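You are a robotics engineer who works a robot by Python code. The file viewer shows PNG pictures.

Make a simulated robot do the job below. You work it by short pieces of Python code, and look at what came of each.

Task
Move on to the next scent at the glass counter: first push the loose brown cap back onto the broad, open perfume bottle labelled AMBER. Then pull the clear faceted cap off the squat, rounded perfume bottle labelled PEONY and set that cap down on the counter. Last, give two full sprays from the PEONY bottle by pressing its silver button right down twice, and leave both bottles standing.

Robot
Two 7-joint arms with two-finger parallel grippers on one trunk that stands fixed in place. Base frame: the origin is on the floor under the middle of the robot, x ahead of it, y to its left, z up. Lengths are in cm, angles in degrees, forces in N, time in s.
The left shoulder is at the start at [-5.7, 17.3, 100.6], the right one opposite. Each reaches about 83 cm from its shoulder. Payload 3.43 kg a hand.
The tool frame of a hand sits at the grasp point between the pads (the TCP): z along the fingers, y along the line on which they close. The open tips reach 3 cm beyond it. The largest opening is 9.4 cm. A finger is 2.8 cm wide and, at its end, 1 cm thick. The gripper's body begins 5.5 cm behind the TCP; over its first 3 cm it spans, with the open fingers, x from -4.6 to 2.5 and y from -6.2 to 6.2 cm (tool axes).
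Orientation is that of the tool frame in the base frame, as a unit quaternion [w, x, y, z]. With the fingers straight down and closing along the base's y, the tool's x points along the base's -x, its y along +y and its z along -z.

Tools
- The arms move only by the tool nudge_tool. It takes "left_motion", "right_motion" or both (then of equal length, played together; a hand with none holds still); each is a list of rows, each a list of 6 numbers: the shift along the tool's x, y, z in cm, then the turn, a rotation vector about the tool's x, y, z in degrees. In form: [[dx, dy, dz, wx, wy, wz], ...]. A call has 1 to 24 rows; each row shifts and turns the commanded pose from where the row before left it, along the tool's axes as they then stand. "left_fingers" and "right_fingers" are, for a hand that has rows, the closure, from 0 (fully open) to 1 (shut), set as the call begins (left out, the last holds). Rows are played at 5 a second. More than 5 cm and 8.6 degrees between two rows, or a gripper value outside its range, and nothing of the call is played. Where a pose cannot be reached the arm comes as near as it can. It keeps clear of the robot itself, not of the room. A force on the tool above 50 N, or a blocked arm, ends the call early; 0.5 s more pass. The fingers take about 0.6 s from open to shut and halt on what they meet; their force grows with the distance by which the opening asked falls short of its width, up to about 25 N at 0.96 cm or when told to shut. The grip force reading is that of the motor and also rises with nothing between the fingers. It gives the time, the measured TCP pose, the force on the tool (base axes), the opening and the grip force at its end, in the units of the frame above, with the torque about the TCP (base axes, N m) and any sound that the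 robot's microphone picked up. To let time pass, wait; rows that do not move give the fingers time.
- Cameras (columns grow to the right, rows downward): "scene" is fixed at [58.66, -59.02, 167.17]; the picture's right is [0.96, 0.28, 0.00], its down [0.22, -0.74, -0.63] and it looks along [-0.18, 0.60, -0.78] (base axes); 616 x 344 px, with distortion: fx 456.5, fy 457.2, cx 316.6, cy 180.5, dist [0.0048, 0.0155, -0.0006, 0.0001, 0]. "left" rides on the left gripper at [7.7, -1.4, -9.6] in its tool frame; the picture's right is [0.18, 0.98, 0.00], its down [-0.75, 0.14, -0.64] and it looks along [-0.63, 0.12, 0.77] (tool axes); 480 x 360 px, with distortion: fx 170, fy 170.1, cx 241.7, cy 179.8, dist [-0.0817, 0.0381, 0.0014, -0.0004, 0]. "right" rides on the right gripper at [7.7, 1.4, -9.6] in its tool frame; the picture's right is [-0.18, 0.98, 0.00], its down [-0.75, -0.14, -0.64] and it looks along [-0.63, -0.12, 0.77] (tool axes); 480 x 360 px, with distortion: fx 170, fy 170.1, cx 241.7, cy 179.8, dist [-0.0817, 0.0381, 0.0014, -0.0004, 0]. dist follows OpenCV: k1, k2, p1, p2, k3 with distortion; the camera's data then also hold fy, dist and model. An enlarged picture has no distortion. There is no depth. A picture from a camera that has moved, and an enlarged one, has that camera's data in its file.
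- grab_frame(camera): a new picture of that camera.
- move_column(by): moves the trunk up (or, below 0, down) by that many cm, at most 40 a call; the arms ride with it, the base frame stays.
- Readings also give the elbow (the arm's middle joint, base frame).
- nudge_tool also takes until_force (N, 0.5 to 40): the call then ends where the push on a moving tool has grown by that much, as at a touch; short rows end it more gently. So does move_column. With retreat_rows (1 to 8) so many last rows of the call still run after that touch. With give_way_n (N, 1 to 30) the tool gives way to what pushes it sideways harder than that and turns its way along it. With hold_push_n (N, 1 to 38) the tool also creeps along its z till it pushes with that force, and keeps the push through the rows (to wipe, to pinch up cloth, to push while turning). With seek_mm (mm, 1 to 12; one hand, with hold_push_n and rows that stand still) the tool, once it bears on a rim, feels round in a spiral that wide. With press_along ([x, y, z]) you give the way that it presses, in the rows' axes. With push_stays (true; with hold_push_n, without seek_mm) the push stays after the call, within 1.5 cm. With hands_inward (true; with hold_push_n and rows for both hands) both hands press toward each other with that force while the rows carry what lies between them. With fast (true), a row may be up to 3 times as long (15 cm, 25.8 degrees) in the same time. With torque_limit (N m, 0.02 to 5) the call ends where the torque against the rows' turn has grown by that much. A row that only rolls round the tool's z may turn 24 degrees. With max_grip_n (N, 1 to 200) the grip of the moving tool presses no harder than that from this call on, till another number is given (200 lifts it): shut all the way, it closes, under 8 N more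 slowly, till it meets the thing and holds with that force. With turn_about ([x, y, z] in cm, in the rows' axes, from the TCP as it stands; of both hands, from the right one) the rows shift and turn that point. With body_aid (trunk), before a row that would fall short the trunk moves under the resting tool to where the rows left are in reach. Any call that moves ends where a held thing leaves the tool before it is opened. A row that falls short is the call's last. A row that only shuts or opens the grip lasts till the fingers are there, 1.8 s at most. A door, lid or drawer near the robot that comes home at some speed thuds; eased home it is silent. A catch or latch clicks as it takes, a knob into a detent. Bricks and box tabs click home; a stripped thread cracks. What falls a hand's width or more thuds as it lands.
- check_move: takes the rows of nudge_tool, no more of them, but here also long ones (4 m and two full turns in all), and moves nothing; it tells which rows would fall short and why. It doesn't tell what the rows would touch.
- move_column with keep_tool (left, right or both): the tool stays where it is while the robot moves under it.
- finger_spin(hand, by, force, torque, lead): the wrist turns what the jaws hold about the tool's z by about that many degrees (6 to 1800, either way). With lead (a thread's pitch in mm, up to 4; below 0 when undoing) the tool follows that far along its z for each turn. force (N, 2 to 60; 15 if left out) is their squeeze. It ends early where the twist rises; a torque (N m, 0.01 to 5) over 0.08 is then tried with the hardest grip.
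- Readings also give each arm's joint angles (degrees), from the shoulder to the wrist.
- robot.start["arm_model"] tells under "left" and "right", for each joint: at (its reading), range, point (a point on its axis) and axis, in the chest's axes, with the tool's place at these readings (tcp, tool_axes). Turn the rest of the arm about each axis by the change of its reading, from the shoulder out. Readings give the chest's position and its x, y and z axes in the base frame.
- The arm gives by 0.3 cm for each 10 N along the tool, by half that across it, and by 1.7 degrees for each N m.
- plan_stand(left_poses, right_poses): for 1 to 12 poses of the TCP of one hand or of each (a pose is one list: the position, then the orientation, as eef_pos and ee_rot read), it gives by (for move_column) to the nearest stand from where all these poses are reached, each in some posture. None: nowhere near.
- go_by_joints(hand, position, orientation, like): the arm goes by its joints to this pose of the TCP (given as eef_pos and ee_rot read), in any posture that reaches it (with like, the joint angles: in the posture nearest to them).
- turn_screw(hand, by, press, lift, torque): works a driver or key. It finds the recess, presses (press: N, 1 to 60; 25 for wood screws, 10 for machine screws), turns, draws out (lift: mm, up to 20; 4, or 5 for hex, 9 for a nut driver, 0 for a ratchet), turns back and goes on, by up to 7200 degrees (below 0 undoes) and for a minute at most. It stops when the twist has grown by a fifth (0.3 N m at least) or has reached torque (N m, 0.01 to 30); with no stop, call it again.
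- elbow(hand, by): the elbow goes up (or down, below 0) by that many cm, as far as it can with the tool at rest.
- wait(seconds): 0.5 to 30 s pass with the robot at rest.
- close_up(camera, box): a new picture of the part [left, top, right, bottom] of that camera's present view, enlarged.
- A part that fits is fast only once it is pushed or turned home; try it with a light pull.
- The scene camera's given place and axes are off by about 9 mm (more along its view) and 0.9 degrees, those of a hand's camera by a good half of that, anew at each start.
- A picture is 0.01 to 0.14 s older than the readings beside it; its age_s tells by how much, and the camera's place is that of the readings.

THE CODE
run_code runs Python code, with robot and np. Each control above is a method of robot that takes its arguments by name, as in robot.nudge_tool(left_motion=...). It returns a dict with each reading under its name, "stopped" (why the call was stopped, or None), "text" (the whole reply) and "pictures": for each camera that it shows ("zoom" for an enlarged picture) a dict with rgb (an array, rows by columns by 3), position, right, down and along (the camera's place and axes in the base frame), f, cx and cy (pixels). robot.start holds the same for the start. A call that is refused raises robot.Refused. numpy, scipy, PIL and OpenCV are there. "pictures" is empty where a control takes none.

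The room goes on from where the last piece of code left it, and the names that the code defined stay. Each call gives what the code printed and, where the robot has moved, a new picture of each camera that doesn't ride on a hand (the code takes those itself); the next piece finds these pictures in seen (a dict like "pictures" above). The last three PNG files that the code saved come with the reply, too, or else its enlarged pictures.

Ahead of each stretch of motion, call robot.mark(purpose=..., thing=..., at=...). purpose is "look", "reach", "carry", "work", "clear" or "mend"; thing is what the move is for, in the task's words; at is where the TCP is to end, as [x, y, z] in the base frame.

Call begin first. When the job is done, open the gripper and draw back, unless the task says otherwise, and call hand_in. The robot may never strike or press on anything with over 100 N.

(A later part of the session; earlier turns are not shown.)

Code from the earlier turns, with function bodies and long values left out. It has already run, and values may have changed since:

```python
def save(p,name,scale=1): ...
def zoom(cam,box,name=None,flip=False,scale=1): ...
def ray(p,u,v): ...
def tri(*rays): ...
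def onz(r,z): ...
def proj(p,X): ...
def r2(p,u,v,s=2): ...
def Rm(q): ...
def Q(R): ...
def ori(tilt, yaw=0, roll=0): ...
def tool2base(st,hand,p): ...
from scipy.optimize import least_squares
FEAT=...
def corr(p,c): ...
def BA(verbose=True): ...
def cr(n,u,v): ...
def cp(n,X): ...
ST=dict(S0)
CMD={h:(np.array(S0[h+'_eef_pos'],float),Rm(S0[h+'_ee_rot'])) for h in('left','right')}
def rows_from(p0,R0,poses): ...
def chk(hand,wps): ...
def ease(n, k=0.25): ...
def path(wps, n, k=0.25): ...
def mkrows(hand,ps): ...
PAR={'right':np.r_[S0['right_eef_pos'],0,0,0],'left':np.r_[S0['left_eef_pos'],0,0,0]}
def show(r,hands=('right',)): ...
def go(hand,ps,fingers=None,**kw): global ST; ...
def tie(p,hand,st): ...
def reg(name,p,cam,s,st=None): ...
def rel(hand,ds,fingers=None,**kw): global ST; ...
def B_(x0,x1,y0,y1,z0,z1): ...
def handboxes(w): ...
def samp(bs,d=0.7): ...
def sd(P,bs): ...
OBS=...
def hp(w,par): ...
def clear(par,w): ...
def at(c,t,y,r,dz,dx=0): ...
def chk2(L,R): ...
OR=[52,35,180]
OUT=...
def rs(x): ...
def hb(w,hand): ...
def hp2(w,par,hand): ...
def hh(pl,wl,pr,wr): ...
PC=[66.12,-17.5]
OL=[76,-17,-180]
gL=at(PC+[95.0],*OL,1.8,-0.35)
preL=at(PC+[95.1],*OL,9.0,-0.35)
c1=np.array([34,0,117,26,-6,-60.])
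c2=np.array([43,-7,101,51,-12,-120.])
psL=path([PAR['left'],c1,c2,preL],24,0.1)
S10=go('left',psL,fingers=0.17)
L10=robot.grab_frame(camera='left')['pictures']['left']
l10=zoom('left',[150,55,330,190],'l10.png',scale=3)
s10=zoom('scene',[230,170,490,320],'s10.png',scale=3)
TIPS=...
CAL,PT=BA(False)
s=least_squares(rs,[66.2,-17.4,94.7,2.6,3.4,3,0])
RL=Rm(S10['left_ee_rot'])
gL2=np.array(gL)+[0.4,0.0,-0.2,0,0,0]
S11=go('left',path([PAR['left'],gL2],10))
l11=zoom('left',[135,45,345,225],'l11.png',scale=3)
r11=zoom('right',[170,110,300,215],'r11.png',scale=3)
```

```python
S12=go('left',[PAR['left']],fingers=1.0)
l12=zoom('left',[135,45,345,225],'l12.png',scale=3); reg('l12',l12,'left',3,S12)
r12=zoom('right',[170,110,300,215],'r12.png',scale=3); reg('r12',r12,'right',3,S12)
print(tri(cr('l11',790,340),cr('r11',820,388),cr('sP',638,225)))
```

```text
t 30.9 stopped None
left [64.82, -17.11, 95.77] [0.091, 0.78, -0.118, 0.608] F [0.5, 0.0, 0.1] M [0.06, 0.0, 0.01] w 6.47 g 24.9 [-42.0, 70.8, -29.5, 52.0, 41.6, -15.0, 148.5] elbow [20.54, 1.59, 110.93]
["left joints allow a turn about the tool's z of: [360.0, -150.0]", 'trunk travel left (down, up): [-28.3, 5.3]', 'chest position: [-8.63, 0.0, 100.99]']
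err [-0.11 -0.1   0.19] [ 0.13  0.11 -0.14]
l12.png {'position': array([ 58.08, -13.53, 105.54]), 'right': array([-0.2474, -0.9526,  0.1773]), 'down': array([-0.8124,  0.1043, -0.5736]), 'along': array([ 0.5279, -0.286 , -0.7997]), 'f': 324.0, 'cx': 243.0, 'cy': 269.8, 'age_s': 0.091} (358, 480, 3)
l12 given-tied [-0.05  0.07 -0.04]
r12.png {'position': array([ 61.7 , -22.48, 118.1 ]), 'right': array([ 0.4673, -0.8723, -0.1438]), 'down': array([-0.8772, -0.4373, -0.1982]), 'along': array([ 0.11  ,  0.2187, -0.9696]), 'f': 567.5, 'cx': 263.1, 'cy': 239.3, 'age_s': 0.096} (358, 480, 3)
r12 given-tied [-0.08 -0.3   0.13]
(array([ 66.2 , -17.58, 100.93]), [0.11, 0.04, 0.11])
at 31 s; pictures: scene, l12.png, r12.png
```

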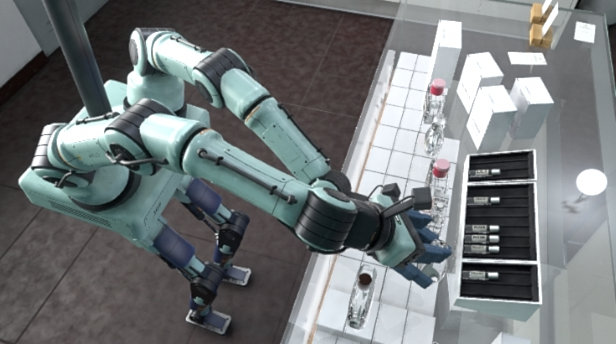

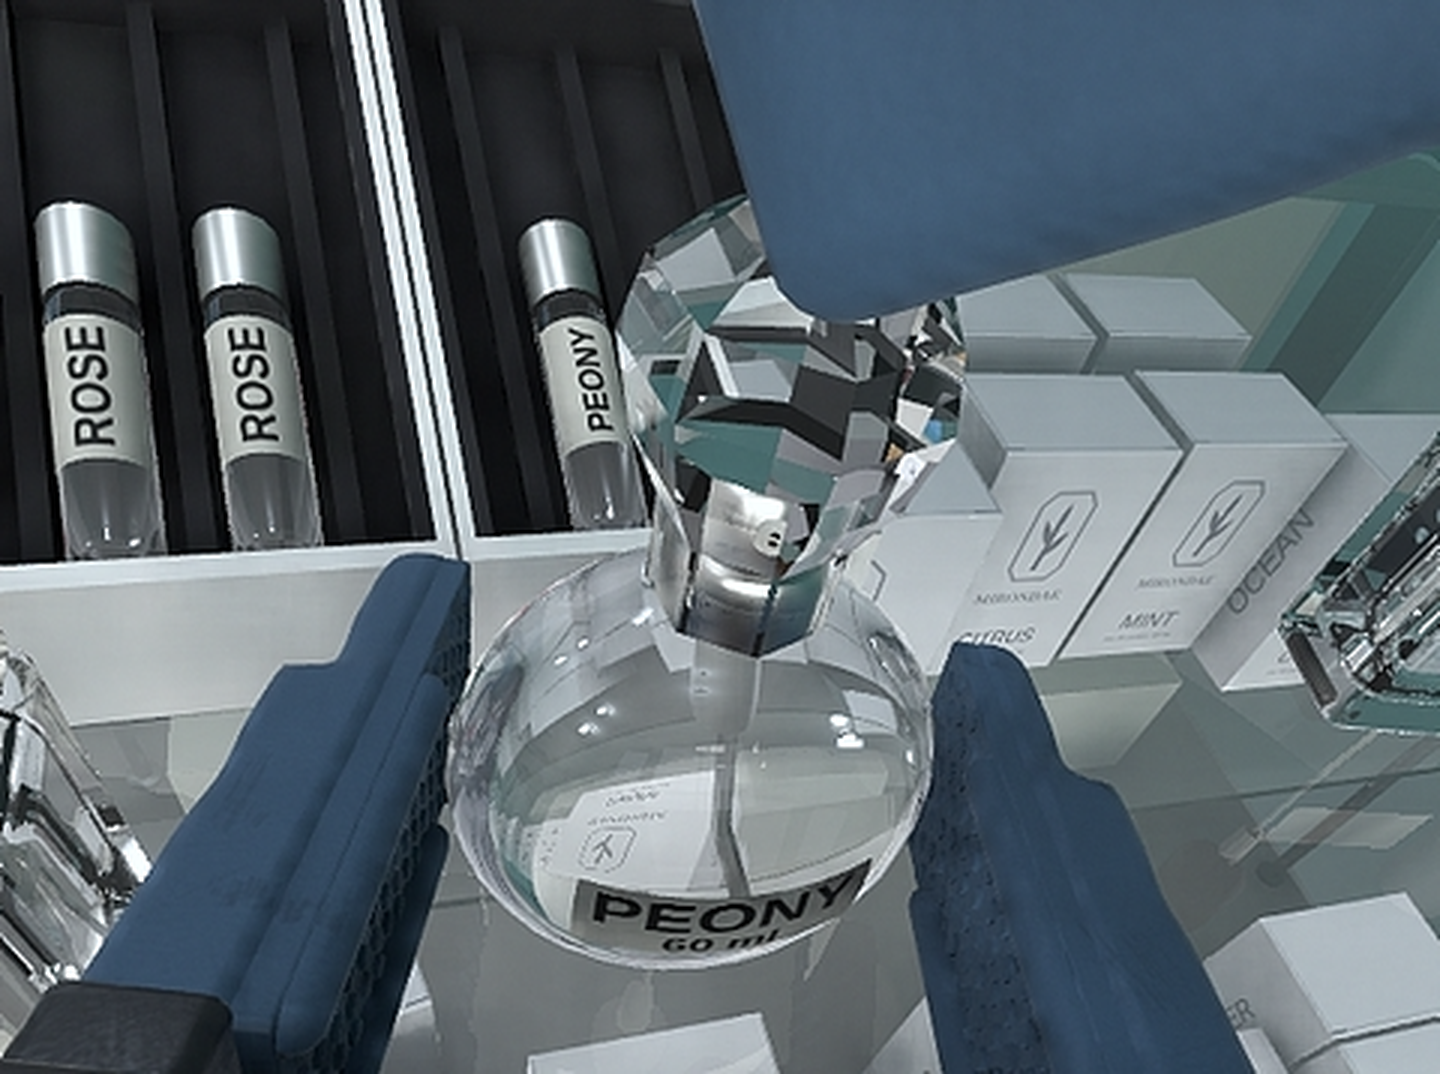

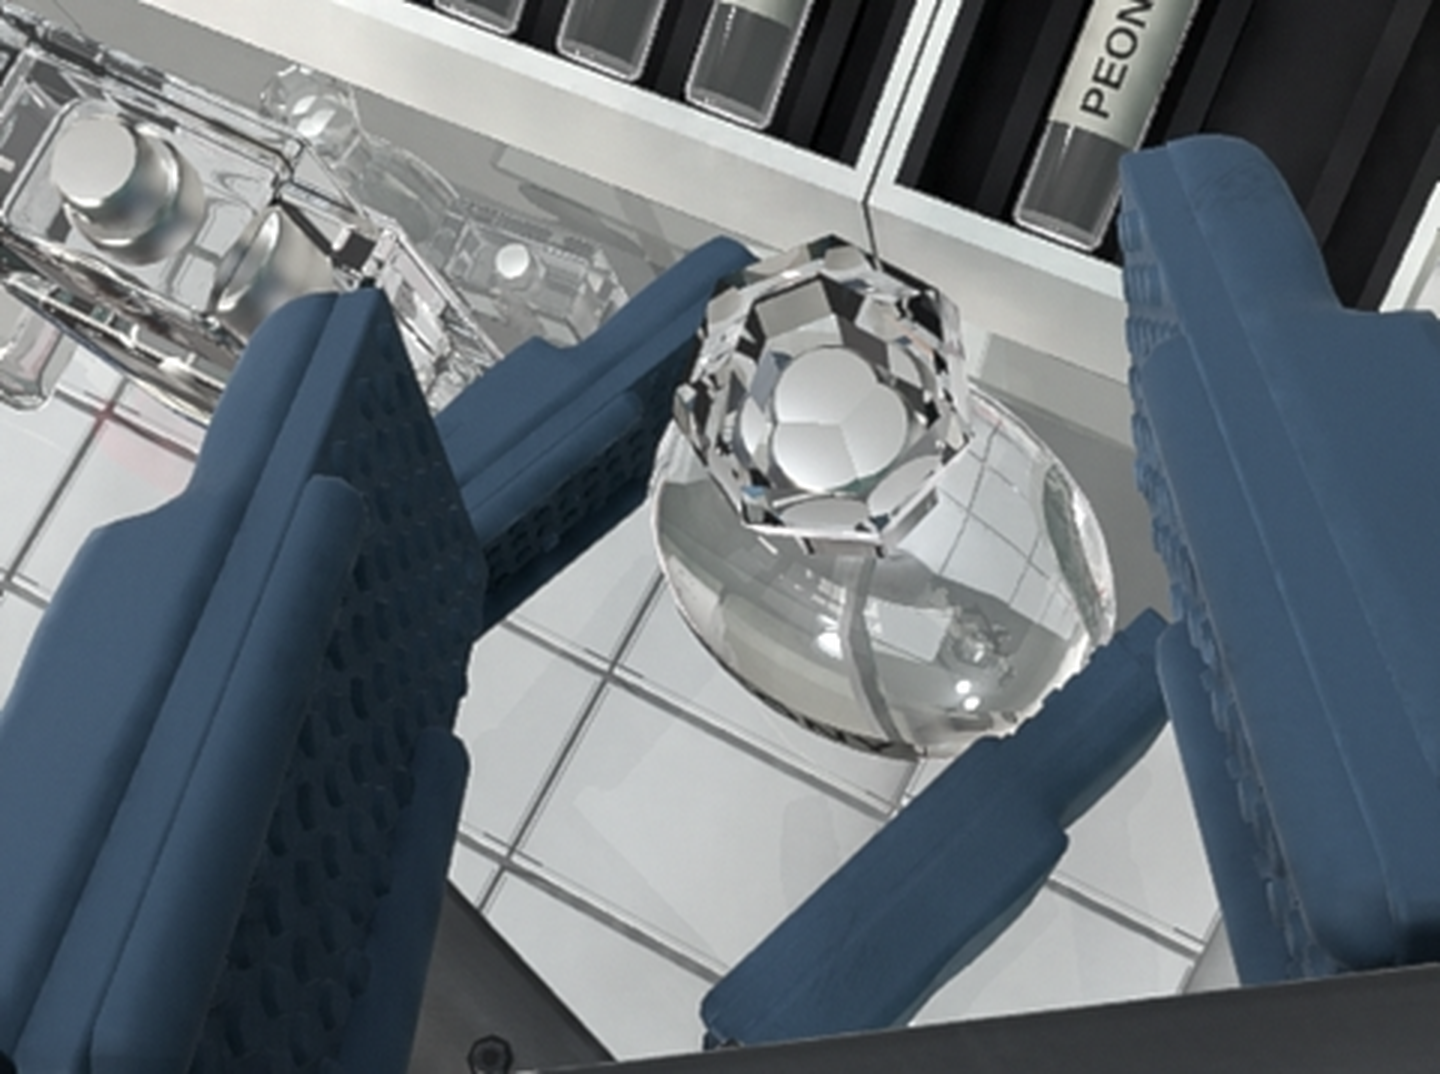

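```python
gR=at([66.14,-17.50,100.75],*OR,1.6)
ps=path([PAR['right'],gR],7)
cl=[(hh(PAR['left'],6.5,p,5.4),clear(p,5.4)['amber']) for p in ps]; print(cl)
t=chk('right',ps+[np.array(gR)+[0,0,3.2,0,0,0]]); print(t)
if t.startswith('every') and np.min(cl)>0.6:
    robot.mark(purpose='reach',thing='clear faceted cap of the PEONY bottle',at=[float(v) for v in gR[:3]])
    S13=go('right',ps); print(S13['left_contact_force'])
    l13=zoom('left',[135,45,345,225],'l13.png',scale=2); reg('l13',l13,'left',2,S13)
    r13=zoom('right',[170,90,310,195],'r13.png',scale=3); reg('r13',r13,'right',3,S13)
    print(cp('r13',tool2base(S13,'right',[0,0,1.6])))
```

```text
[(0.9, 3.7), (0.9, 3.3), (0.9, 2.9), (0.9, 2.6), (1.0, 2.3), (0.7, 2.0), (0.7, 1.9)]
every row is in reach
t 32.7 stopped None
right [64.88, -18.4, 101.85] [-0.13, 0.858, 0.269, 0.418] F [-0.2, -0.6, -1.1] M [-0.01, 0.0, -0.01] w 5.42 g 0.1 [-8.8, 46.5, -27.8, 45.2, 49.3, 49.5, 112.4] elbow [22.18, -22.29, 116.66]
["right joints allow a turn about the tool's z of: [60.0, -310.0]", 'trunk travel left (down, up): [-28.3, 5.3]', 'chest position: [-8.63, 0.0, 100.99]']
err [-0.23 -0.18  0.11] [-0.13  0.01 -0.24]
[0.7, -0.8, 0.7]
l13.png {'position': array([ 58.08, -13.53, 105.54]), 'right': array([-0.2472, -0.9526,  0.1772]), 'down': array([-0.8125,  0.1042, -0.5735]), 'along': array([ 0.5279, -0.2858, -0.7998]), 'f': 324.0, 'cx': 243.0, 'cy': 269.8, 'age_s': 0.075} (358, 480, 3)
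l13 given-tied [-0.04  0.07 -0.04]
r13.png {'position': array([ 63.47, -21.25, 113.95]), 'right': array([ 0.4668, -0.872 , -0.1471]), 'down': array([-0.8777, -0.4365, -0.1977]), 'along': array([ 0.1081,  0.2215, -0.9691]), 'f': 563.2, 'cx': 245.5, 'cy': 307.6, 'age_s': 0.08} (358, 480, 3)
r13 given-tied [ 0.11 -0.12  0.12]
[730.54052275 660.86339371]
at 33 s; pictures: scene, l13.png, r13.png
```

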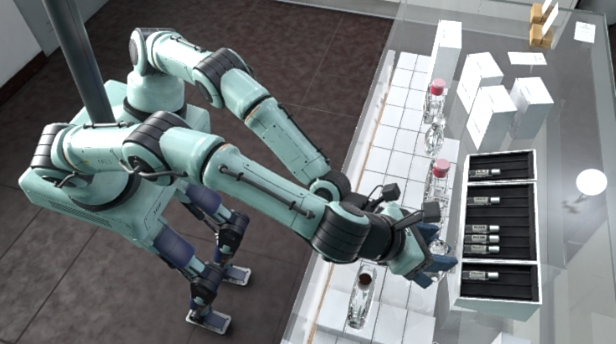

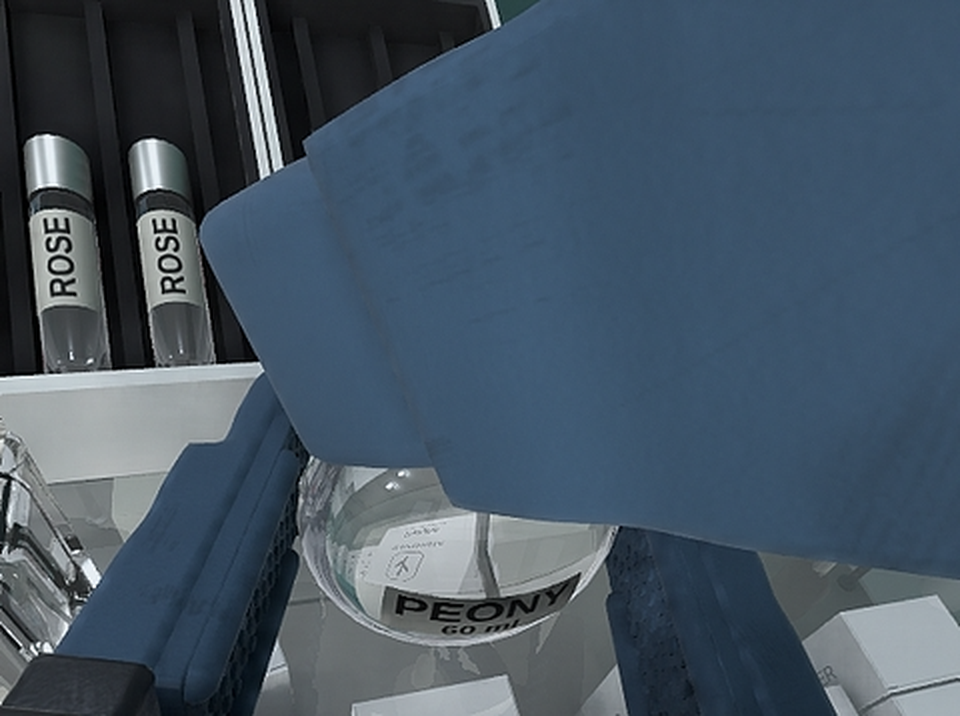

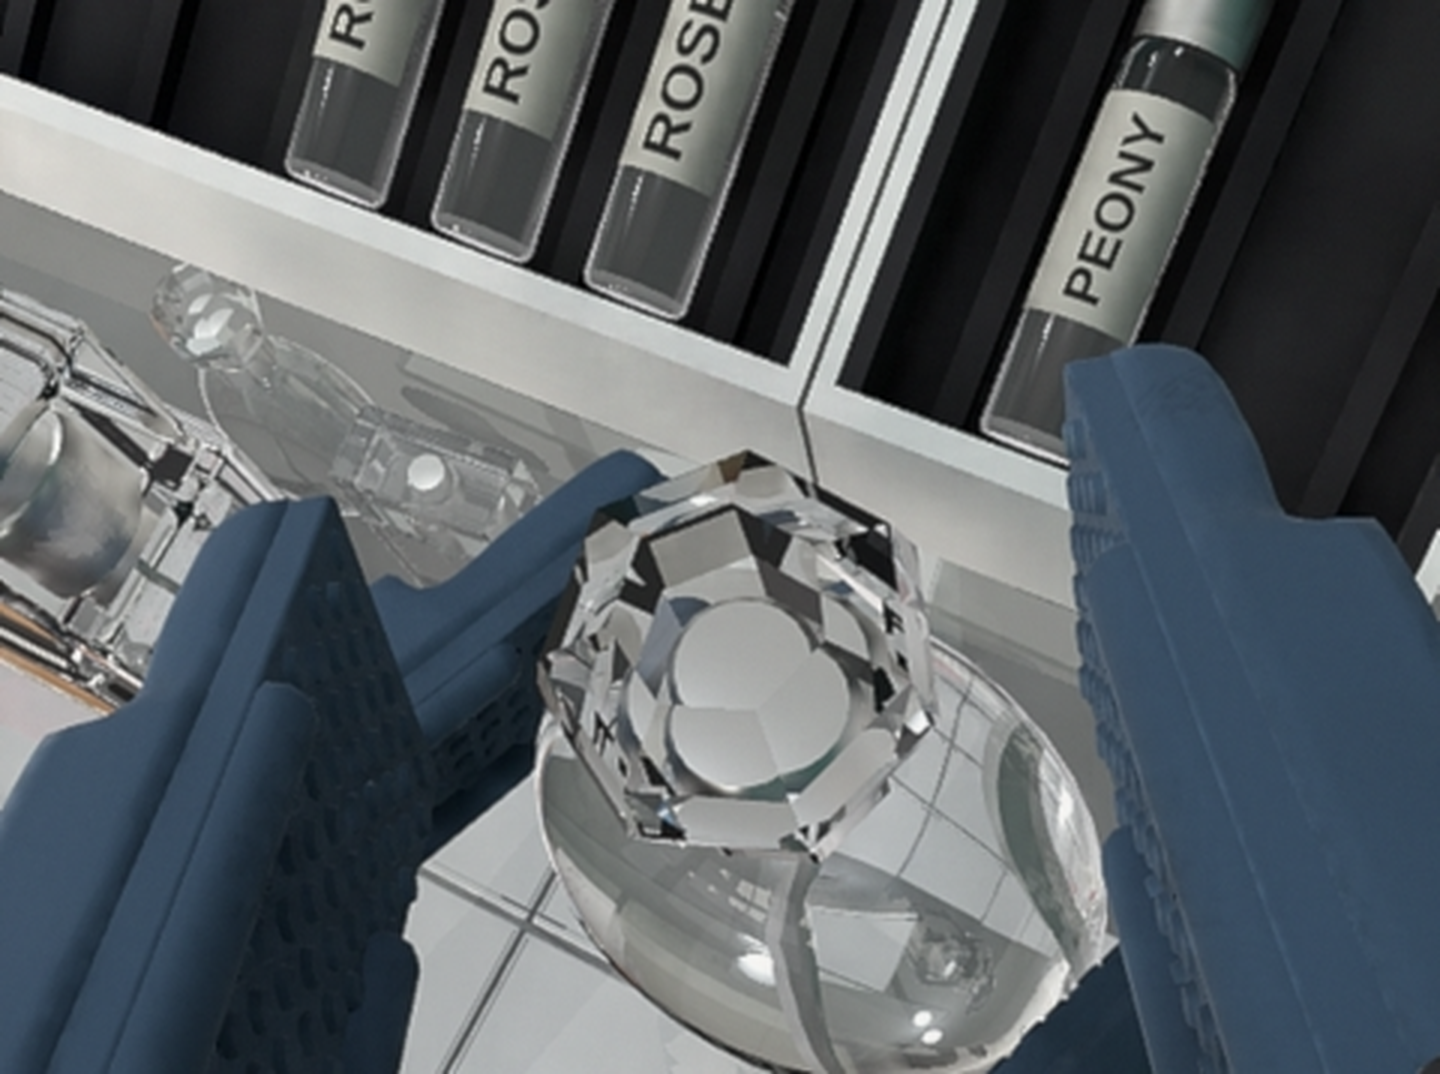

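```python
S14=go('right',[PAR['right']],fingers=1.0); print('left',S14['left_contact_force'])
r14=zoom('right',[170,90,310,195],'r14.png',scale=2)
if 2.7<S14['right_gripper_width']<3.6:
    up=np.array(gR)+[0,0,3.2,0,0,0]
    robot.mark(purpose='work',thing='pull the clear faceted cap off the PEONY bottle',at=[float(v) for v in up[:3]])
    S15=go('right',path([PAR['right'],up],9)); show(S15,('left',))
    l15=zoom('left',[135,45,345,225],'l15.png',scale=3); reg('l15',l15,'left',3,S15)
    r15=zoom('right',[170,90,310,195],'r15.png',scale=2); reg('r15',r15,'right',2,S15)
```

```text
t 33.2 stopped None
right [65.1, -18.35, 102.0] [-0.131, 0.858, 0.269, 0.417] F [0.8, 0.2, 0.8] M [0.0, -0.05, -0.02] w 2.95 g 24.8 [-8.7, 46.5, -27.8, 45.1, 49.3, 49.4, 112.4] elbow [22.3, -22.08, 116.29]
["right joints allow a turn about the tool's z of: [60.0, -310.0]", 'trunk travel left (down, up): [-28.3, 5.3]', 'chest position: [-8.63, 0.01, 101.0]']
err [-0.01 -0.13  0.26] [-0.07  0.14 -0.17]
left [-0.2, 1.0, 0.5]
r14.png {'position': array([ 63.38, -21.16, 114.03]), 'right': array([ 0.4674, -0.8721, -0.1443]), 'down': array([-0.8769, -0.4367, -0.2009]), 'along': array([ 0.1122,  0.2205, -0.9689]), 'f': 563.2, 'cx': 245.5, 'cy': 307.6, 'age_s': 0.097} (358, 480, 3)
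t 35.5 stopped None
right [65.05, -18.31, 105.22] [-0.131, 0.858, 0.27, 0.417] F [0.0, 0.0, 0.0] M [0.01, 0.02, 0.02] w 2.95 g 24.7 [-9.2, 46.7, -29.4, 39.0, 47.2, 54.0, 117.7] elbow [22.24, -21.85, 116.25]
["right joints allow a turn about the tool's z of: [60.0, -310.0]", 'trunk travel left (down, up): [-28.3, 5.3]', 'chest position: [-8.63, 0.0, 100.99]', 'heard: pop']
err [-0.06 -0.09  0.28] [-0.11  0.12 -0.07]
t 35.5 stopped None
left [64.8, -17.11, 95.78] [0.091, 0.78, -0.117, 0.608] F [-1.6, 0.2, 0.7] M [0.03, 0.03, -0.01] w 6.47 g 25.0 [-42.0, 70.9, -29.6, 52.0, 41.7, -15.1, 148.5] elbow [20.54, 1.59, 110.93]
["right joints allow a turn about the tool's z of: [60.0, -310.0]", 'trunk travel left (down, up): [-28.3, 5.3]', 'chest position: [-8.63, 0.0, 100.99]', 'heard: pop']
l15.png {'position': array([ 58.05, -13.53, 105.54]), 'right': array([-0.2463, -0.9527,  0.1777]), 'down': array([-0.8119,  0.1028, -0.5747]), 'along': array([ 0.5292, -0.2859, -0.7988]), 'f': 324.0, 'cx': 243.0, 'cy': 269.8, 'age_s': 0.076} (358, 480, 3)
l15 given-tied [-0.06  0.07 -0.05]
r15.png {'position': array([ 63.32, -21.09, 117.33]), 'right': array([ 0.468 , -0.8719, -0.1444]), 'down': array([-0.877 , -0.4381, -0.1971]), 'along': array([ 0.1087,  0.2189, -0.9697]), 'f': 563.2, 'cx': 245.5, 'cy': 307.6, 'age_s': 0.081} (358, 480, 3)
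r15 given-tied [-0.24 -0.04  0.12]
at 35 s; pictures: scene, r14.png, l15.png, r15.png
```

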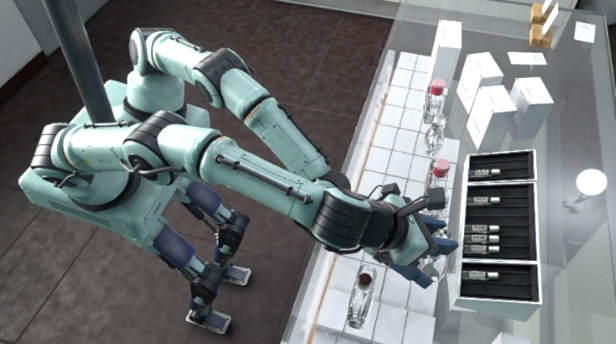

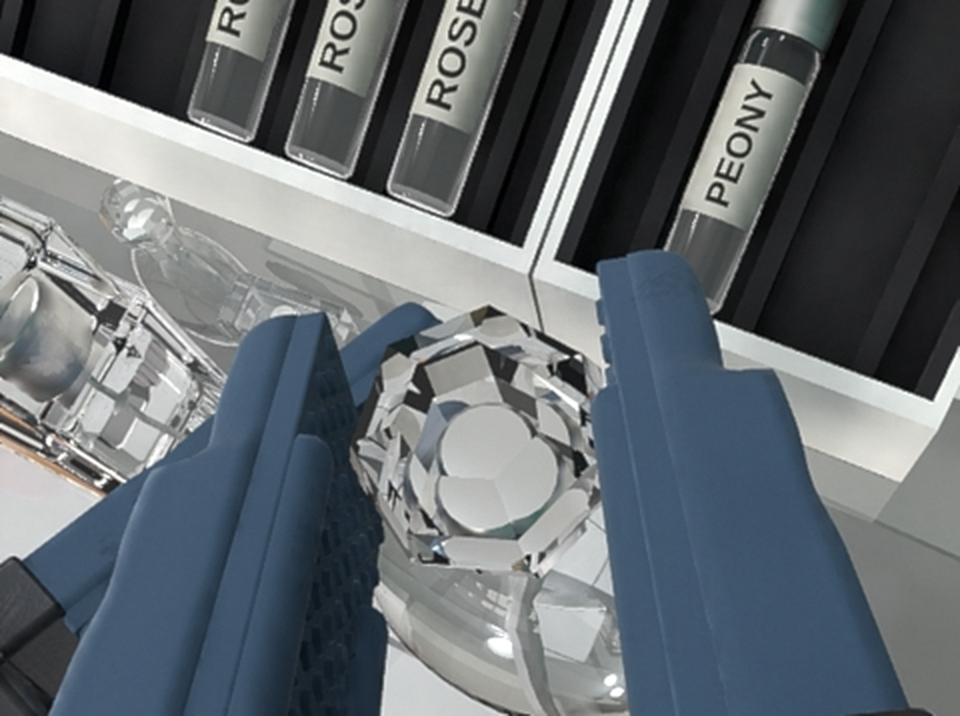

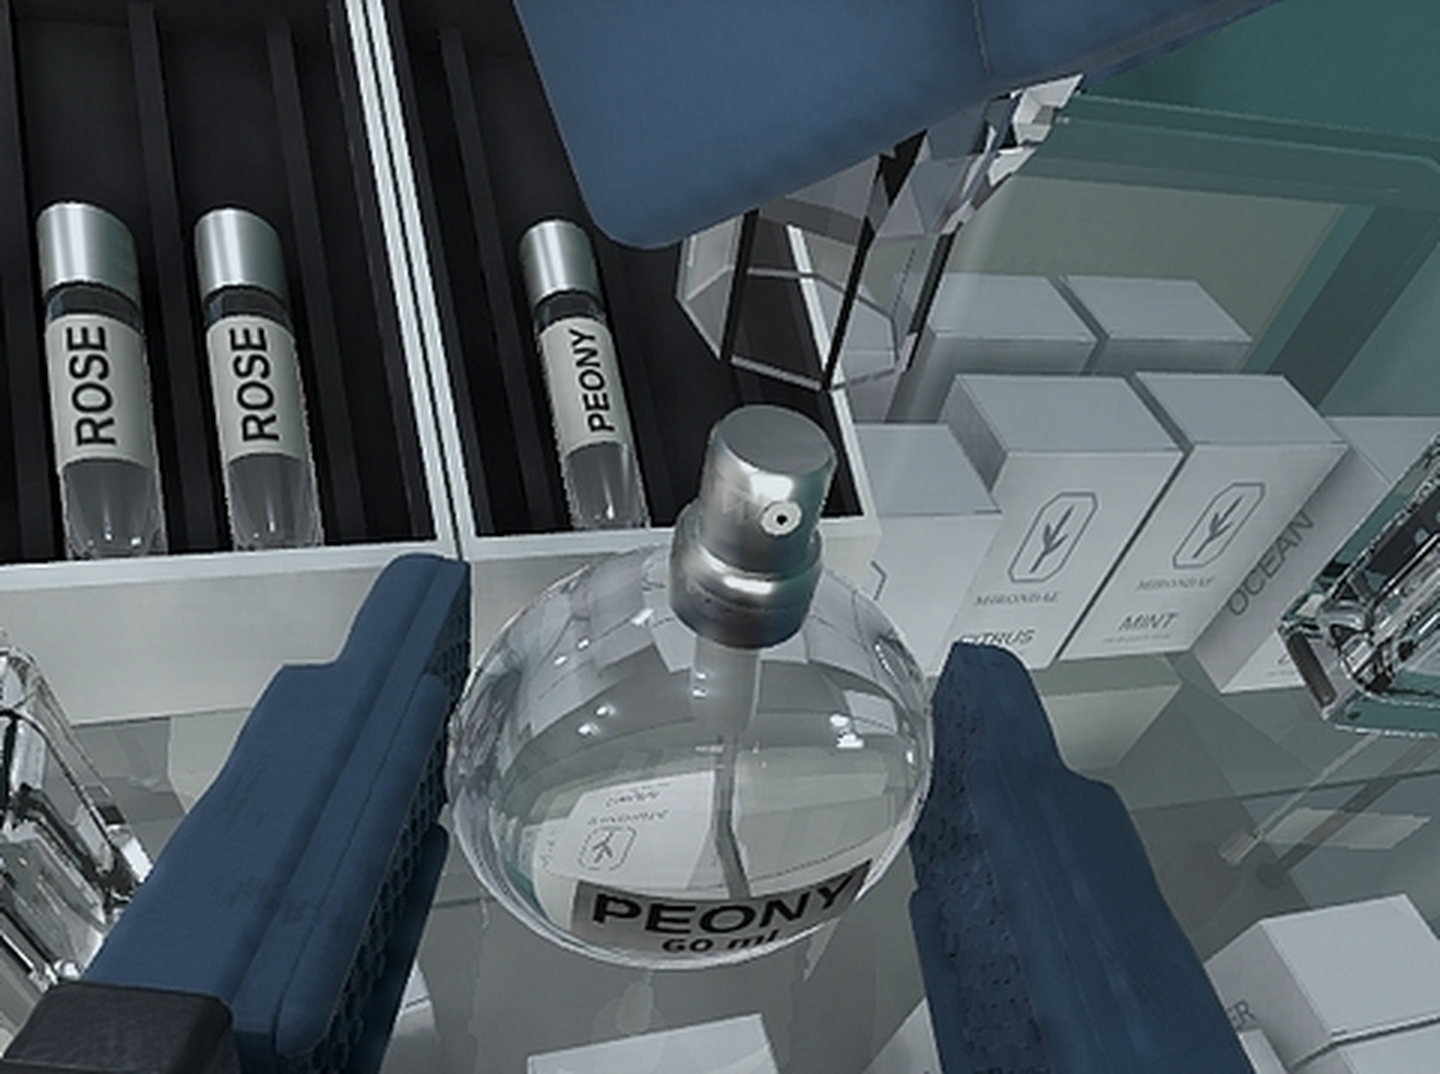

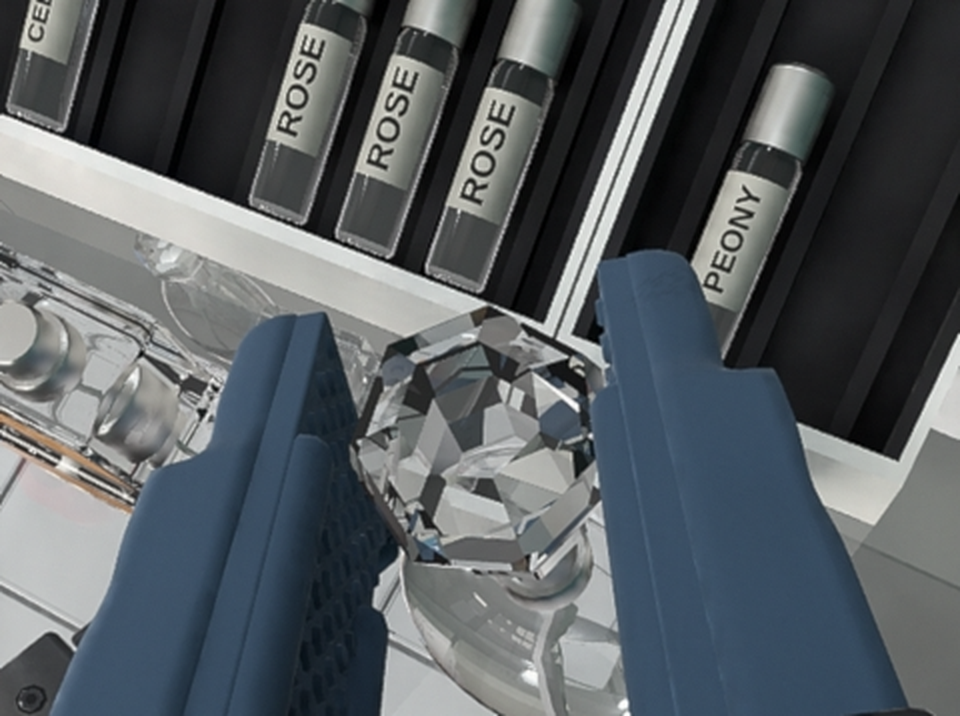

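```python
ax=(np.array([66.17,-17.57,0.]),np.array([0,0,1.]))
print('btn',tri(cr('l15',772,439),ax),'cap bottom',tri(cr('l15',795,325),ax))
OP=[52,12,180]
plc=at([49.9,-24.5,95.6],*OP,1.6)
c1=at([58,-22,108.5],52,27,180,1.6); c2=at([46.5,-24.5,111],52,14,180,1.6)
psC=path([PAR['right'],c1,c2,plc],18)
def capclear(p):
    c=np.array(p[:3])+1.6*ori(*p[3:])[:,2]; P=samp([B_(-1.7,1.7,-1.7,1.7,-2.9,1.6)])+c
    return sd(P,OBS['amber']),sd((P-PAR['left'][:3])@ori(*PAR['left'][3:]),hb(6.5,'left')),sd(P,[B_(65.4,66.9,-18.3,-16.8,91,100.1)])
for p in psC: c=clear(p,3.0); print(np.round(p,1),c['amber'],c['counter'],hh(PAR['left'],6.5,p,3.0),capclear(p))
print(chk('right',psC+[np.array(plc)-[0,0,1.6,0,0,0]]))
```

```text
btn (array([ 66.17, -17.57, 100.03]), [0.0, 0.0]) cap bottom (array([ 66.18, -17.56, 101.17]), [0.01, 0.01])
[ 64.5 -18.5 105.2  52.   34.4 180. ] 4.2 10.4 2.0 (7.1, 4.1, 1.3)
[ 63.6 -19.  105.7  52.   33.5 180. ] 4.0 10.9 1.8 (6.2, 3.8, 1.8)
[ 62.2 -19.6 106.4  52.   32.1 180. ] 4.4 11.5 1.6 (5.1, 2.7, 2.4)
[ 60.5 -20.3 107.1  52.   30.4 180. ] 5.0 12.2 1.6 (4.1, 2.3, 3.7)
[ 58.8 -21.  107.7  52.   28.5 180. ] 5.2 12.8 1.7 (3.9, 2.9, 5.3)
[ 57.1 -21.6 108.1  52.   26.7 180. ] 4.6 13.2 2.1 (3.7, 3.5, 6.9)
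[ 55.5 -22.2 108.3  52.   24.8 180. ] 3.8 13.5 3.1 (3.3, 3.6, 8.5)
[ 54.  -22.7 108.4  52.   23.  180. ] 3.5 13.6 4.0 (3.0, 3.8, 9.9)
[ 52.5 -23.1 108.2  52.   21.2 180. ] 3.1 13.4 4.1 (2.6, 4.0, 11.2)
[ 51.2 -23.5 107.8  52.   19.5 180. ] 2.9 13.0 4.2 (2.1, 4.0, 12.3)
[ 50.1 -23.9 107.1  52.   18.  180. ] 3.1 12.3 4.2 (2.1, 4.0, 13.2)
[ 49.2 -24.2 106.2  52.   16.5 180. ] 3.2 11.3 4.2 (2.7, 4.1, 14.0)
[ 48.6 -24.4 104.8  52.   15.2 180. ] 3.0 10.0 4.2 (2.9, 4.4, 14.5)
[ 48.2 -24.6 103.2  52.   14.  180. ] 2.9 8.3 4.0 (3.1, 4.8, 14.9)
[ 48.1 -24.7 101.1  52.   13.1 180. ] 2.5 6.3 3.9 (3.2, 4.9, 15.1)
[ 48.2 -24.7  99.2  52.   12.5 180. ] 2.3 4.4 3.8 (3.1, 4.9, 14.9)
[ 48.5 -24.8  97.6  52.   12.2 180. ] 2.0 2.8 3.8 (2.8, 4.9, 14.7)
[ 48.7 -24.8  96.6  52.   12.  180. ] 1.8 1.7 3.7 (2.6, 4.8, 14.5)
every row is in reach
at 35 s; pictures: scene
```

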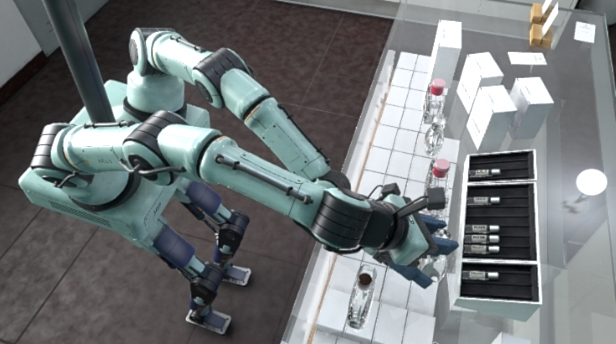

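```python
robot.mark(purpose='carry',thing='clear faceted cap',at=[float(plc[0]),float(plc[1]),95.7])
S16=go('right',psC)
if S16['stopped'] is None:
    S17=rel('right',[[0,0,-0.2]]*7,until_force=3)
r17=zoom('right',[170,90,310,195],'r17.png',scale=2)
s17=zoom('scene',[285,245,415,320],'s17.png',scale=2)
l17=zoom('left',[185,75,305,165],'l17.png',scale=2); reg('l17',l17,'left',2,ST)
```

```text
t 39.5 stopped None
right [48.72, -24.8, 96.72] [-0.046, 0.893, 0.093, 0.439] F [-0.6, -0.4, -0.3] M [-0.04, 0.05, 0.02] w 2.95 g 24.8 [-6.0, 13.2, -16.3, 111.2, 104.6, 9.7, 48.6] elbow [8.69, -27.63, 127.48]
["right joints allow a turn about the tool's z of: [190.0, -230.0]", 'trunk travel left (down, up): [-28.3, 5.3]', 'chest position: [-8.63, 0.0, 100.99]']
err [ 0.05 -0.04  0.13] [ 0.1  -0.35 -0.09]
t 41.2 stopped None
right [48.66, -24.87, 95.49] [-0.046, 0.892, 0.093, 0.439] F [0.2, 0.4, 2.3] M [0.02, -0.04, 0.0] w 2.95 g 24.7 [-7.9, 14.8, -19.5, 111.8, 113.0, 11.9, 40.5] elbow [9.58, -27.25, 127.42]
["right joints allow a turn about the tool's z of: [190.0, -240.0]", 'trunk travel left (down, up): [-28.3, 5.3]', 'chest position: [-8.64, 0.01, 101.0]']
r17.png {'position': array([ 45.97, -26.92, 107.52]), 'right': array([ 0.0921, -0.9849, -0.1466]), 'down': array([-0.9771, -0.0611, -0.2035]), 'along': array([ 0.1915,  0.162 , -0.968 ]), 'f': 563.2, 'cx': 245.5, 'cy': 307.6, 'age_s': 0.1} (358, 480, 3)
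s17.png {'position': array([ 58.66, -59.02, 167.17]), 'right': array([0.9587, 0.2846, 0.    ]), 'down': array([ 0.2211, -0.7449, -0.6295]), 'along': array([-0.1792,  0.6035, -0.777 ]), 'f': 2111.7, 'cx': 153.4, 'cy': -297.8, 'age_s': 0.078} (346, 616, 3)
l17.png {'position': array([ 58.03, -13.65, 105.44]), 'right': array([-0.2457, -0.9531,  0.1763]), 'down': array([-0.8112,  0.1026, -0.5757]), 'along': array([ 0.5307, -0.2845, -0.7985]), 'f': 648.8, 'cx': 226.5, 'cy': 415.0, 'age_s': 0.095} (358, 480, 3)
l17 given-tied [-0.06 -0.04 -0.13]
at 41 s; pictures: scene, r17.png, s17.png, l17.png
```

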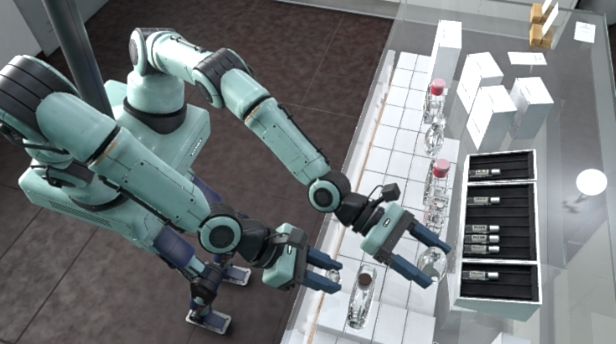

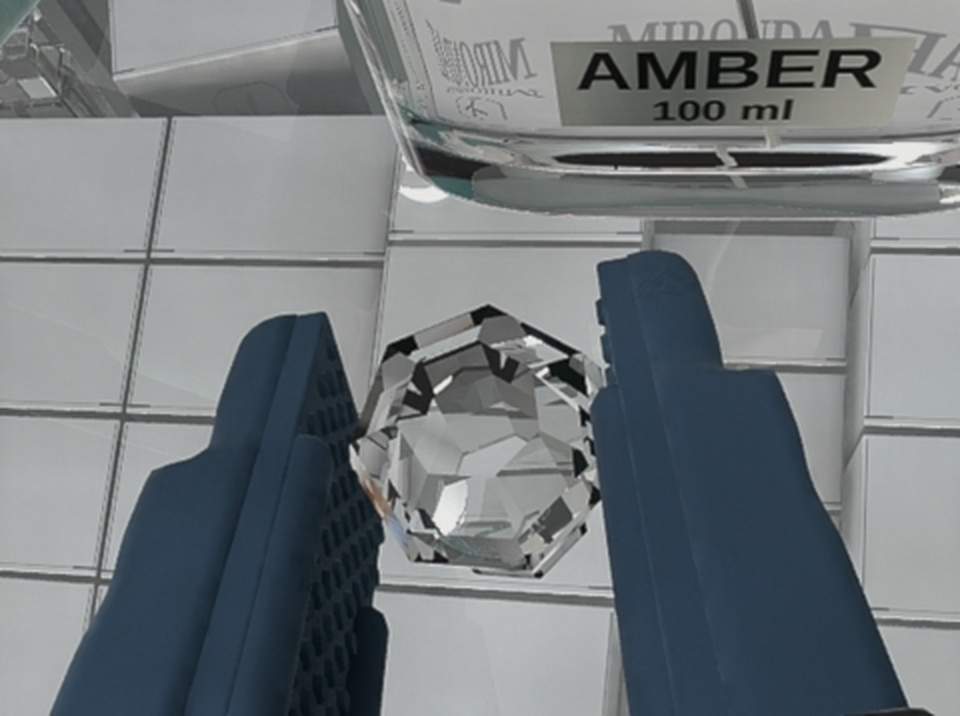

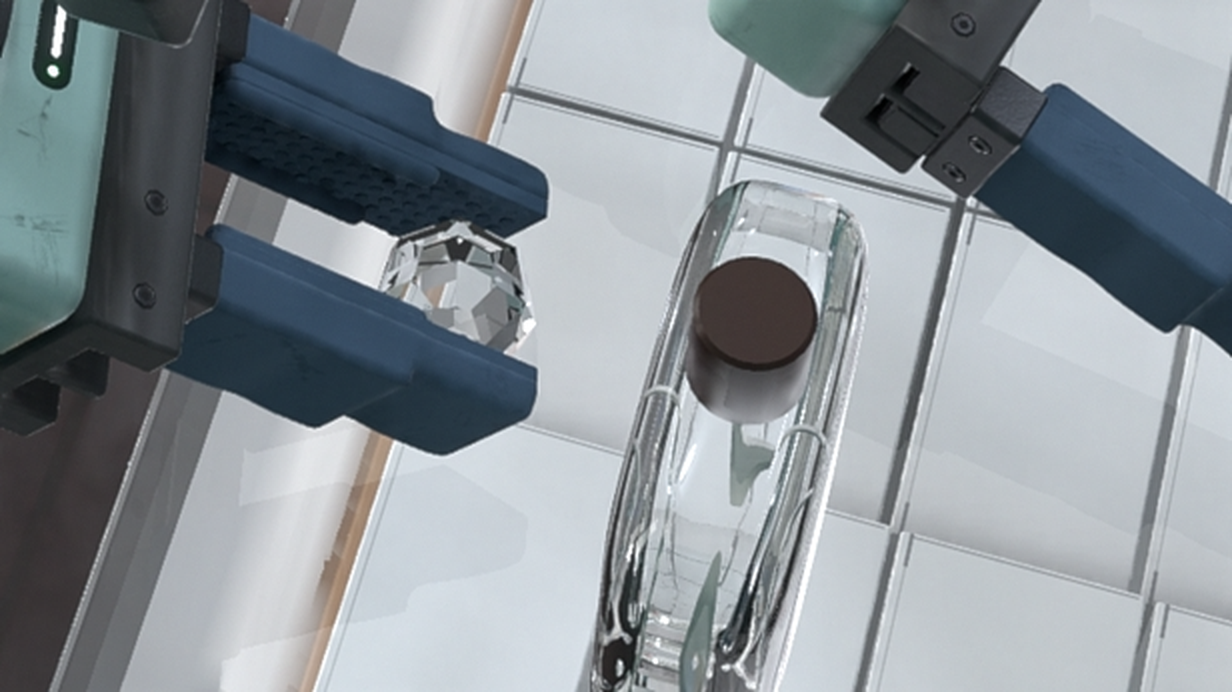

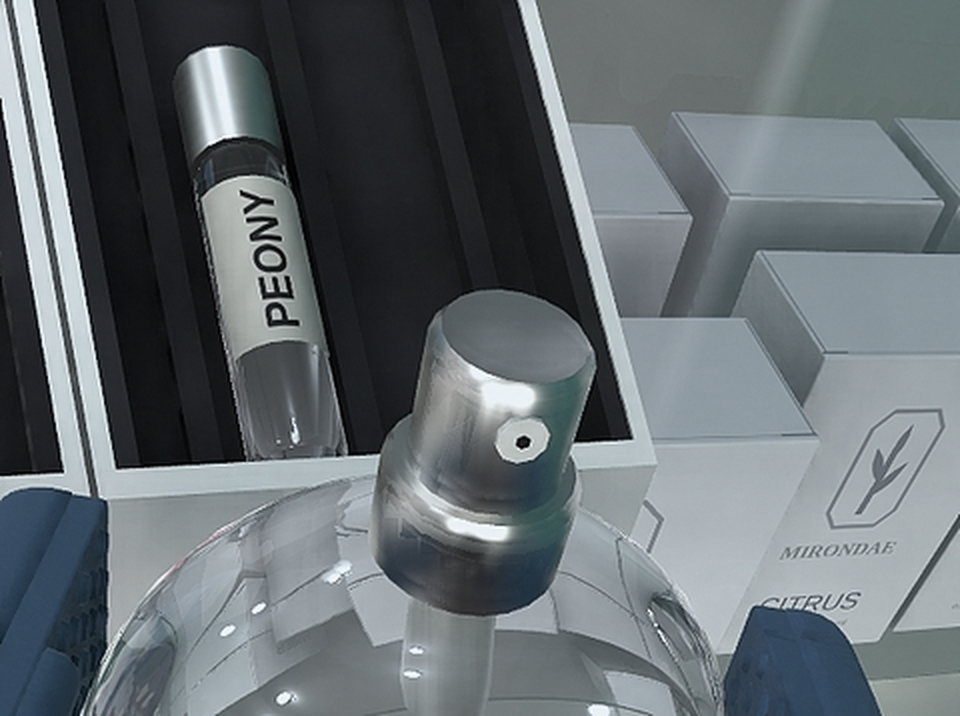

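```python
PAR['right']=np.array(plc)-[0,0,1.4,0,0,0]; CMD['right']=(PAR['right'][:3].copy(),ori(*OP))
s17b=zoom('scene',[385,228,488,292],'s17b.png',scale=2); reg('s17b',s17b,'scene',2)
hovB=np.array(at([66.22,-17.50,100.75],*OR,2.75,-1.38))
w1=PAR['right']+[-0.6,-0.1,5.5,0,1,0]
ps1=path([PAR['right'],w1],5,0)
c1=w1+[-0.3,0,8,0,2,0]; c2=np.array(at([57,-23,109],52,27,180,1.6)); c3=hovB+[-1.5,-1,3,0,0,0]
ps2=path([w1,c1,c2,c3,hovB],16,0.2)
for p in ps1: print(np.round(p,1),clear(p,5.0)['amber'],hh(PAR['left'],6.5,p,5.0))
for i,p in enumerate(ps2): w=5.0 if i<4 else 0.0; print(np.round(p,1),clear(p,w)['amber'],hh(PAR['left'],6.5,p,w))
pb=hovB-[0,0,2.2,0,0,0]; print(clear(pb,0.0),hh(PAR['left'],6.5,pb,0.0))
print(chk('right',ps1+ps2+[pb]))
```

```text
s17b.png {'position': array([ 58.66, -59.02, 167.17]), 'right': array([0.9587, 0.2846, 0.    ]), 'down': array([ 0.2211, -0.7449, -0.6295]), 'along': array([-0.1792,  0.6035, -0.777 ]), 'f': 2473.3, 'cx': -341.1, 'cy': -256.9, 'age_s': 0.078} (346, 616, 3)
[ 48.5 -24.8  96.3  52.   12.2 180. ] 1.7 2.9
[ 48.4 -24.8  97.4  52.   12.4 180. ] 1.8 3.0
[ 48.3 -24.8  98.5  52.   12.6 180. ] 2.0 3.1
[ 48.2 -24.8  99.6  52.   12.8 180. ] 2.1 3.2
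[ 48.1 -24.9 100.7  52.   13.  180. ] 2.2 3.4
[ 48.1 -24.9 101.6  52.   13.3 180. ] 2.3 3.4
[ 48.3 -24.8 103.   52.   14.  180. ] 2.5 3.3
[ 48.9 -24.7 104.6  52.   15.3 180. ] 2.4 3.5
[ 49.9 -24.4 105.9  52.   17.1 180. ] 2.3 3.6
[ 51.1 -24.1 106.8  52.   19.1 180. ] 2.7 5.1
[ 52.6 -23.7 107.4  52.   21.2 180. ] 2.8 4.9
[ 54.2 -23.2 107.7  52.   23.4 180. ] 3.4 4.8
[ 55.9 -22.6 107.8  52.   25.6 180. ] 4.0 4.5
[ 57.6 -21.9 107.6  52.   27.7 180. ] 4.7 3.7
[ 59.3 -21.2 107.3  52.   29.7 180. ] 5.3 3.6
[ 60.8 -20.5 106.8  52.   31.4 180. ] 4.7 3.2
[ 62.3 -19.8 106.1  52.   32.9 180. ] 4.0 3.3
[ 63.5 -19.2 105.3  52.   34.  180. ] 3.6 2.9
[ 64.4 -18.7 104.5  52.   34.7 180. ] 3.5 2.0
[ 64.9 -18.4 103.9  52.   35.  180. ] 3.4 1.4
[ 65.1 -18.3 103.5  52.   35.  180. ] 3.3 1.1
{'counter': 6.5, 'amber': 1.5, 'lily': 5.2, 'rose': 12.6, 'tray': 4.6, 'cedar': 7.9} 0.8
every row is in reach
at 41 s; pictures: scene, s17b.png
```

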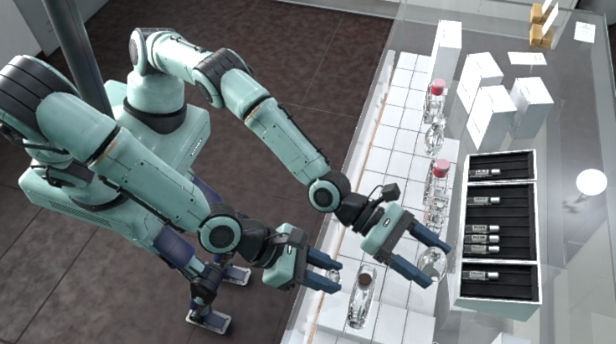

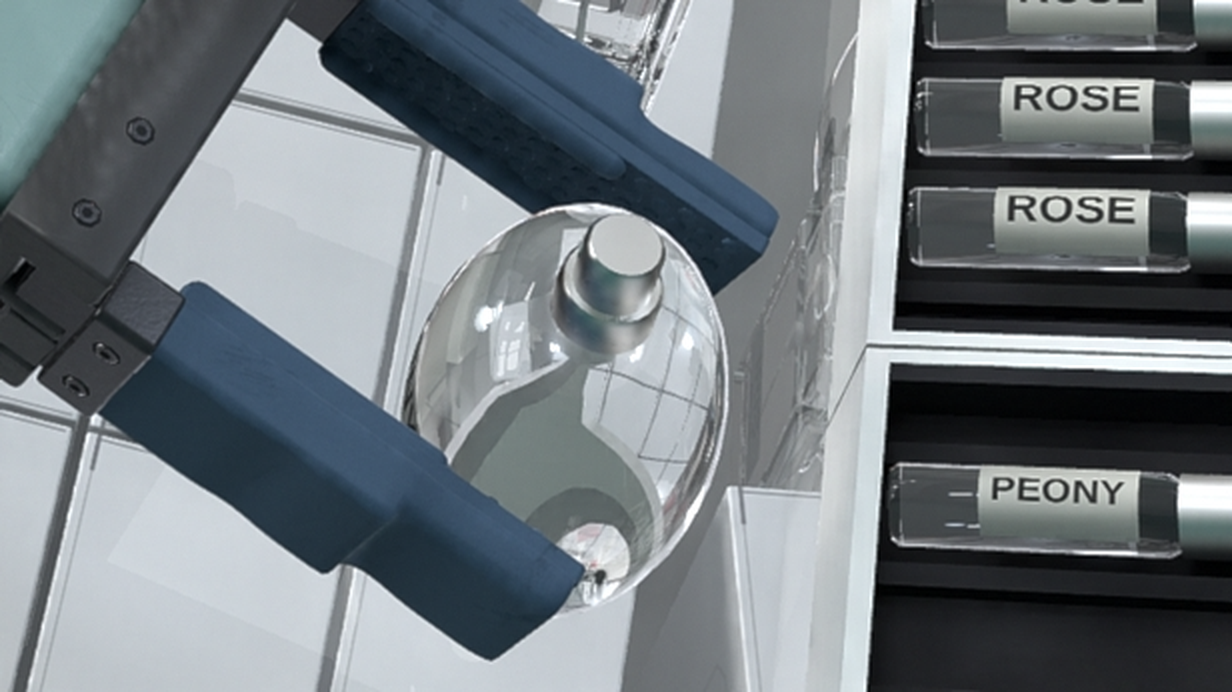

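```python
print('btn',tri(cr('l17',517,336),cr('s17b',624,245)))
robot.mark(purpose='clear',thing='clear faceted cap',at=[float(v) for v in w1[:3]])
r=go('right',[PAR['right']],fingers=0.47)
r=go('right',ps1)
robot.mark(purpose='reach',thing='silver button of the PEONY bottle',at=[float(v) for v in hovB[:3]])
S18=go('right',ps2,fingers=1.0)
l18=zoom('left',[185,65,305,155],'l18.png',scale=2); reg('l18',l18,'left',2,S18)
s18=zoom('scene',[385,228,488,292],'s18.png',scale=2); reg('s18',s18,'scene',2)
r18=zoom('right',[200,115,280,175],'r18.png',scale=2); reg('r18',r18,'right',2,S18)
```

```text
btn (array([ 66.08, -17.59, 100.08]), [0.02, 0.02])
t 41.8 stopped None
right [48.58, -24.85, 95.43] [-0.045, 0.894, 0.093, 0.435] F [0.4, 0.8, 0.6] M [0.02, -0.01, 0.03] w 4.94 g 0.0 [-7.5, 15.0, -19.0, 111.7, 111.8, 11.4, 41.6] elbow [9.72, -27.48, 127.31]
["right joints allow a turn about the tool's z of: [190.0, -240.0]", 'trunk travel left (down, up): [-28.3, 5.3]', 'chest position: [-8.63, 0.0, 100.99]']
err [-0.09 -0.09  0.24] [-0.05  0.1  -0.13]
t 43.4 stopped None
right [48.04, -24.92, 101.07] [-0.049, 0.892, 0.1, 0.438] F [0.7, -0.5, -0.3] M [-0.02, 0.03, -0.01] w 4.94 g 0.0 [-12.2, 8.3, -20.9, 109.8, 63.9, 9.5, 89.2] elbow [6.39, -27.65, 128.67]
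["right joints allow a turn about the tool's z of: [90.0, -360.0]", 'trunk travel left (down, up): [-28.3, 5.3]', 'chest position: [-8.63, 0.0, 100.99]']
err [-0.03 -0.06  0.38] [ 0.06 -0.3  -0.21]
t 47.0 stopped None
right [64.98, -18.27, 103.75] [-0.131, 0.858, 0.269, 0.418] F [0.8, 0.5, 0.2] M [0.02, 0.01, 0.0] w 0.0 g 19.8 [-8.1, 46.3, -26.0, 41.7, 45.5, 51.5, 116.1] elbow [22.16, -22.29, 116.36]
["right joints allow a turn about the tool's z of: [60.0, -310.0]", 'trunk travel left (down, up): [-28.3, 5.3]', 'chest position: [-8.63, 0.0, 100.99]']
err [-0.16 -0.01  0.22] [-0.03  0.04 -0.19]
l18.png {'position': array([ 58.03, -13.64, 105.45]), 'right': array([-0.2454, -0.9531,  0.1767]), 'down': array([-0.8118,  0.1025, -0.5748]), 'along': array([ 0.5298, -0.2845, -0.799 ]), 'f': 642.4, 'cx': 226.5, 'cy': 452.0, 'age_s': 0.081} (358, 480, 3)
l18 given-tied [-0.09 -0.04 -0.13]
s18.png {'position': array([ 58.66, -59.02, 167.17]), 'right': array([0.9587, 0.2846, 0.    ]), 'down': array([ 0.2211, -0.7449, -0.6295]), 'along': array([-0.1792,  0.6035, -0.777 ]), 'f': 2473.3, 'cx': -341.1, 'cy': -256.9, 'age_s': 0.097} (346, 616, 3)
r18.png {'position': array([ 63.37, -21.13, 115.75]), 'right': array([ 0.4681, -0.8717, -0.1447]), 'down': array([-0.8771, -0.4383, -0.1967]), 'along': array([ 0.108 ,  0.219 , -0.9697]), 'f': 996.2, 'cx': 250.1, 'cy': 386.4, 'age_s': 0.086} (358, 480, 3)
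r18 given-tied [-0.1  -0.11  0.02]
at 47 s; pictures: scene, l18.png, s18.png, r18.png
```

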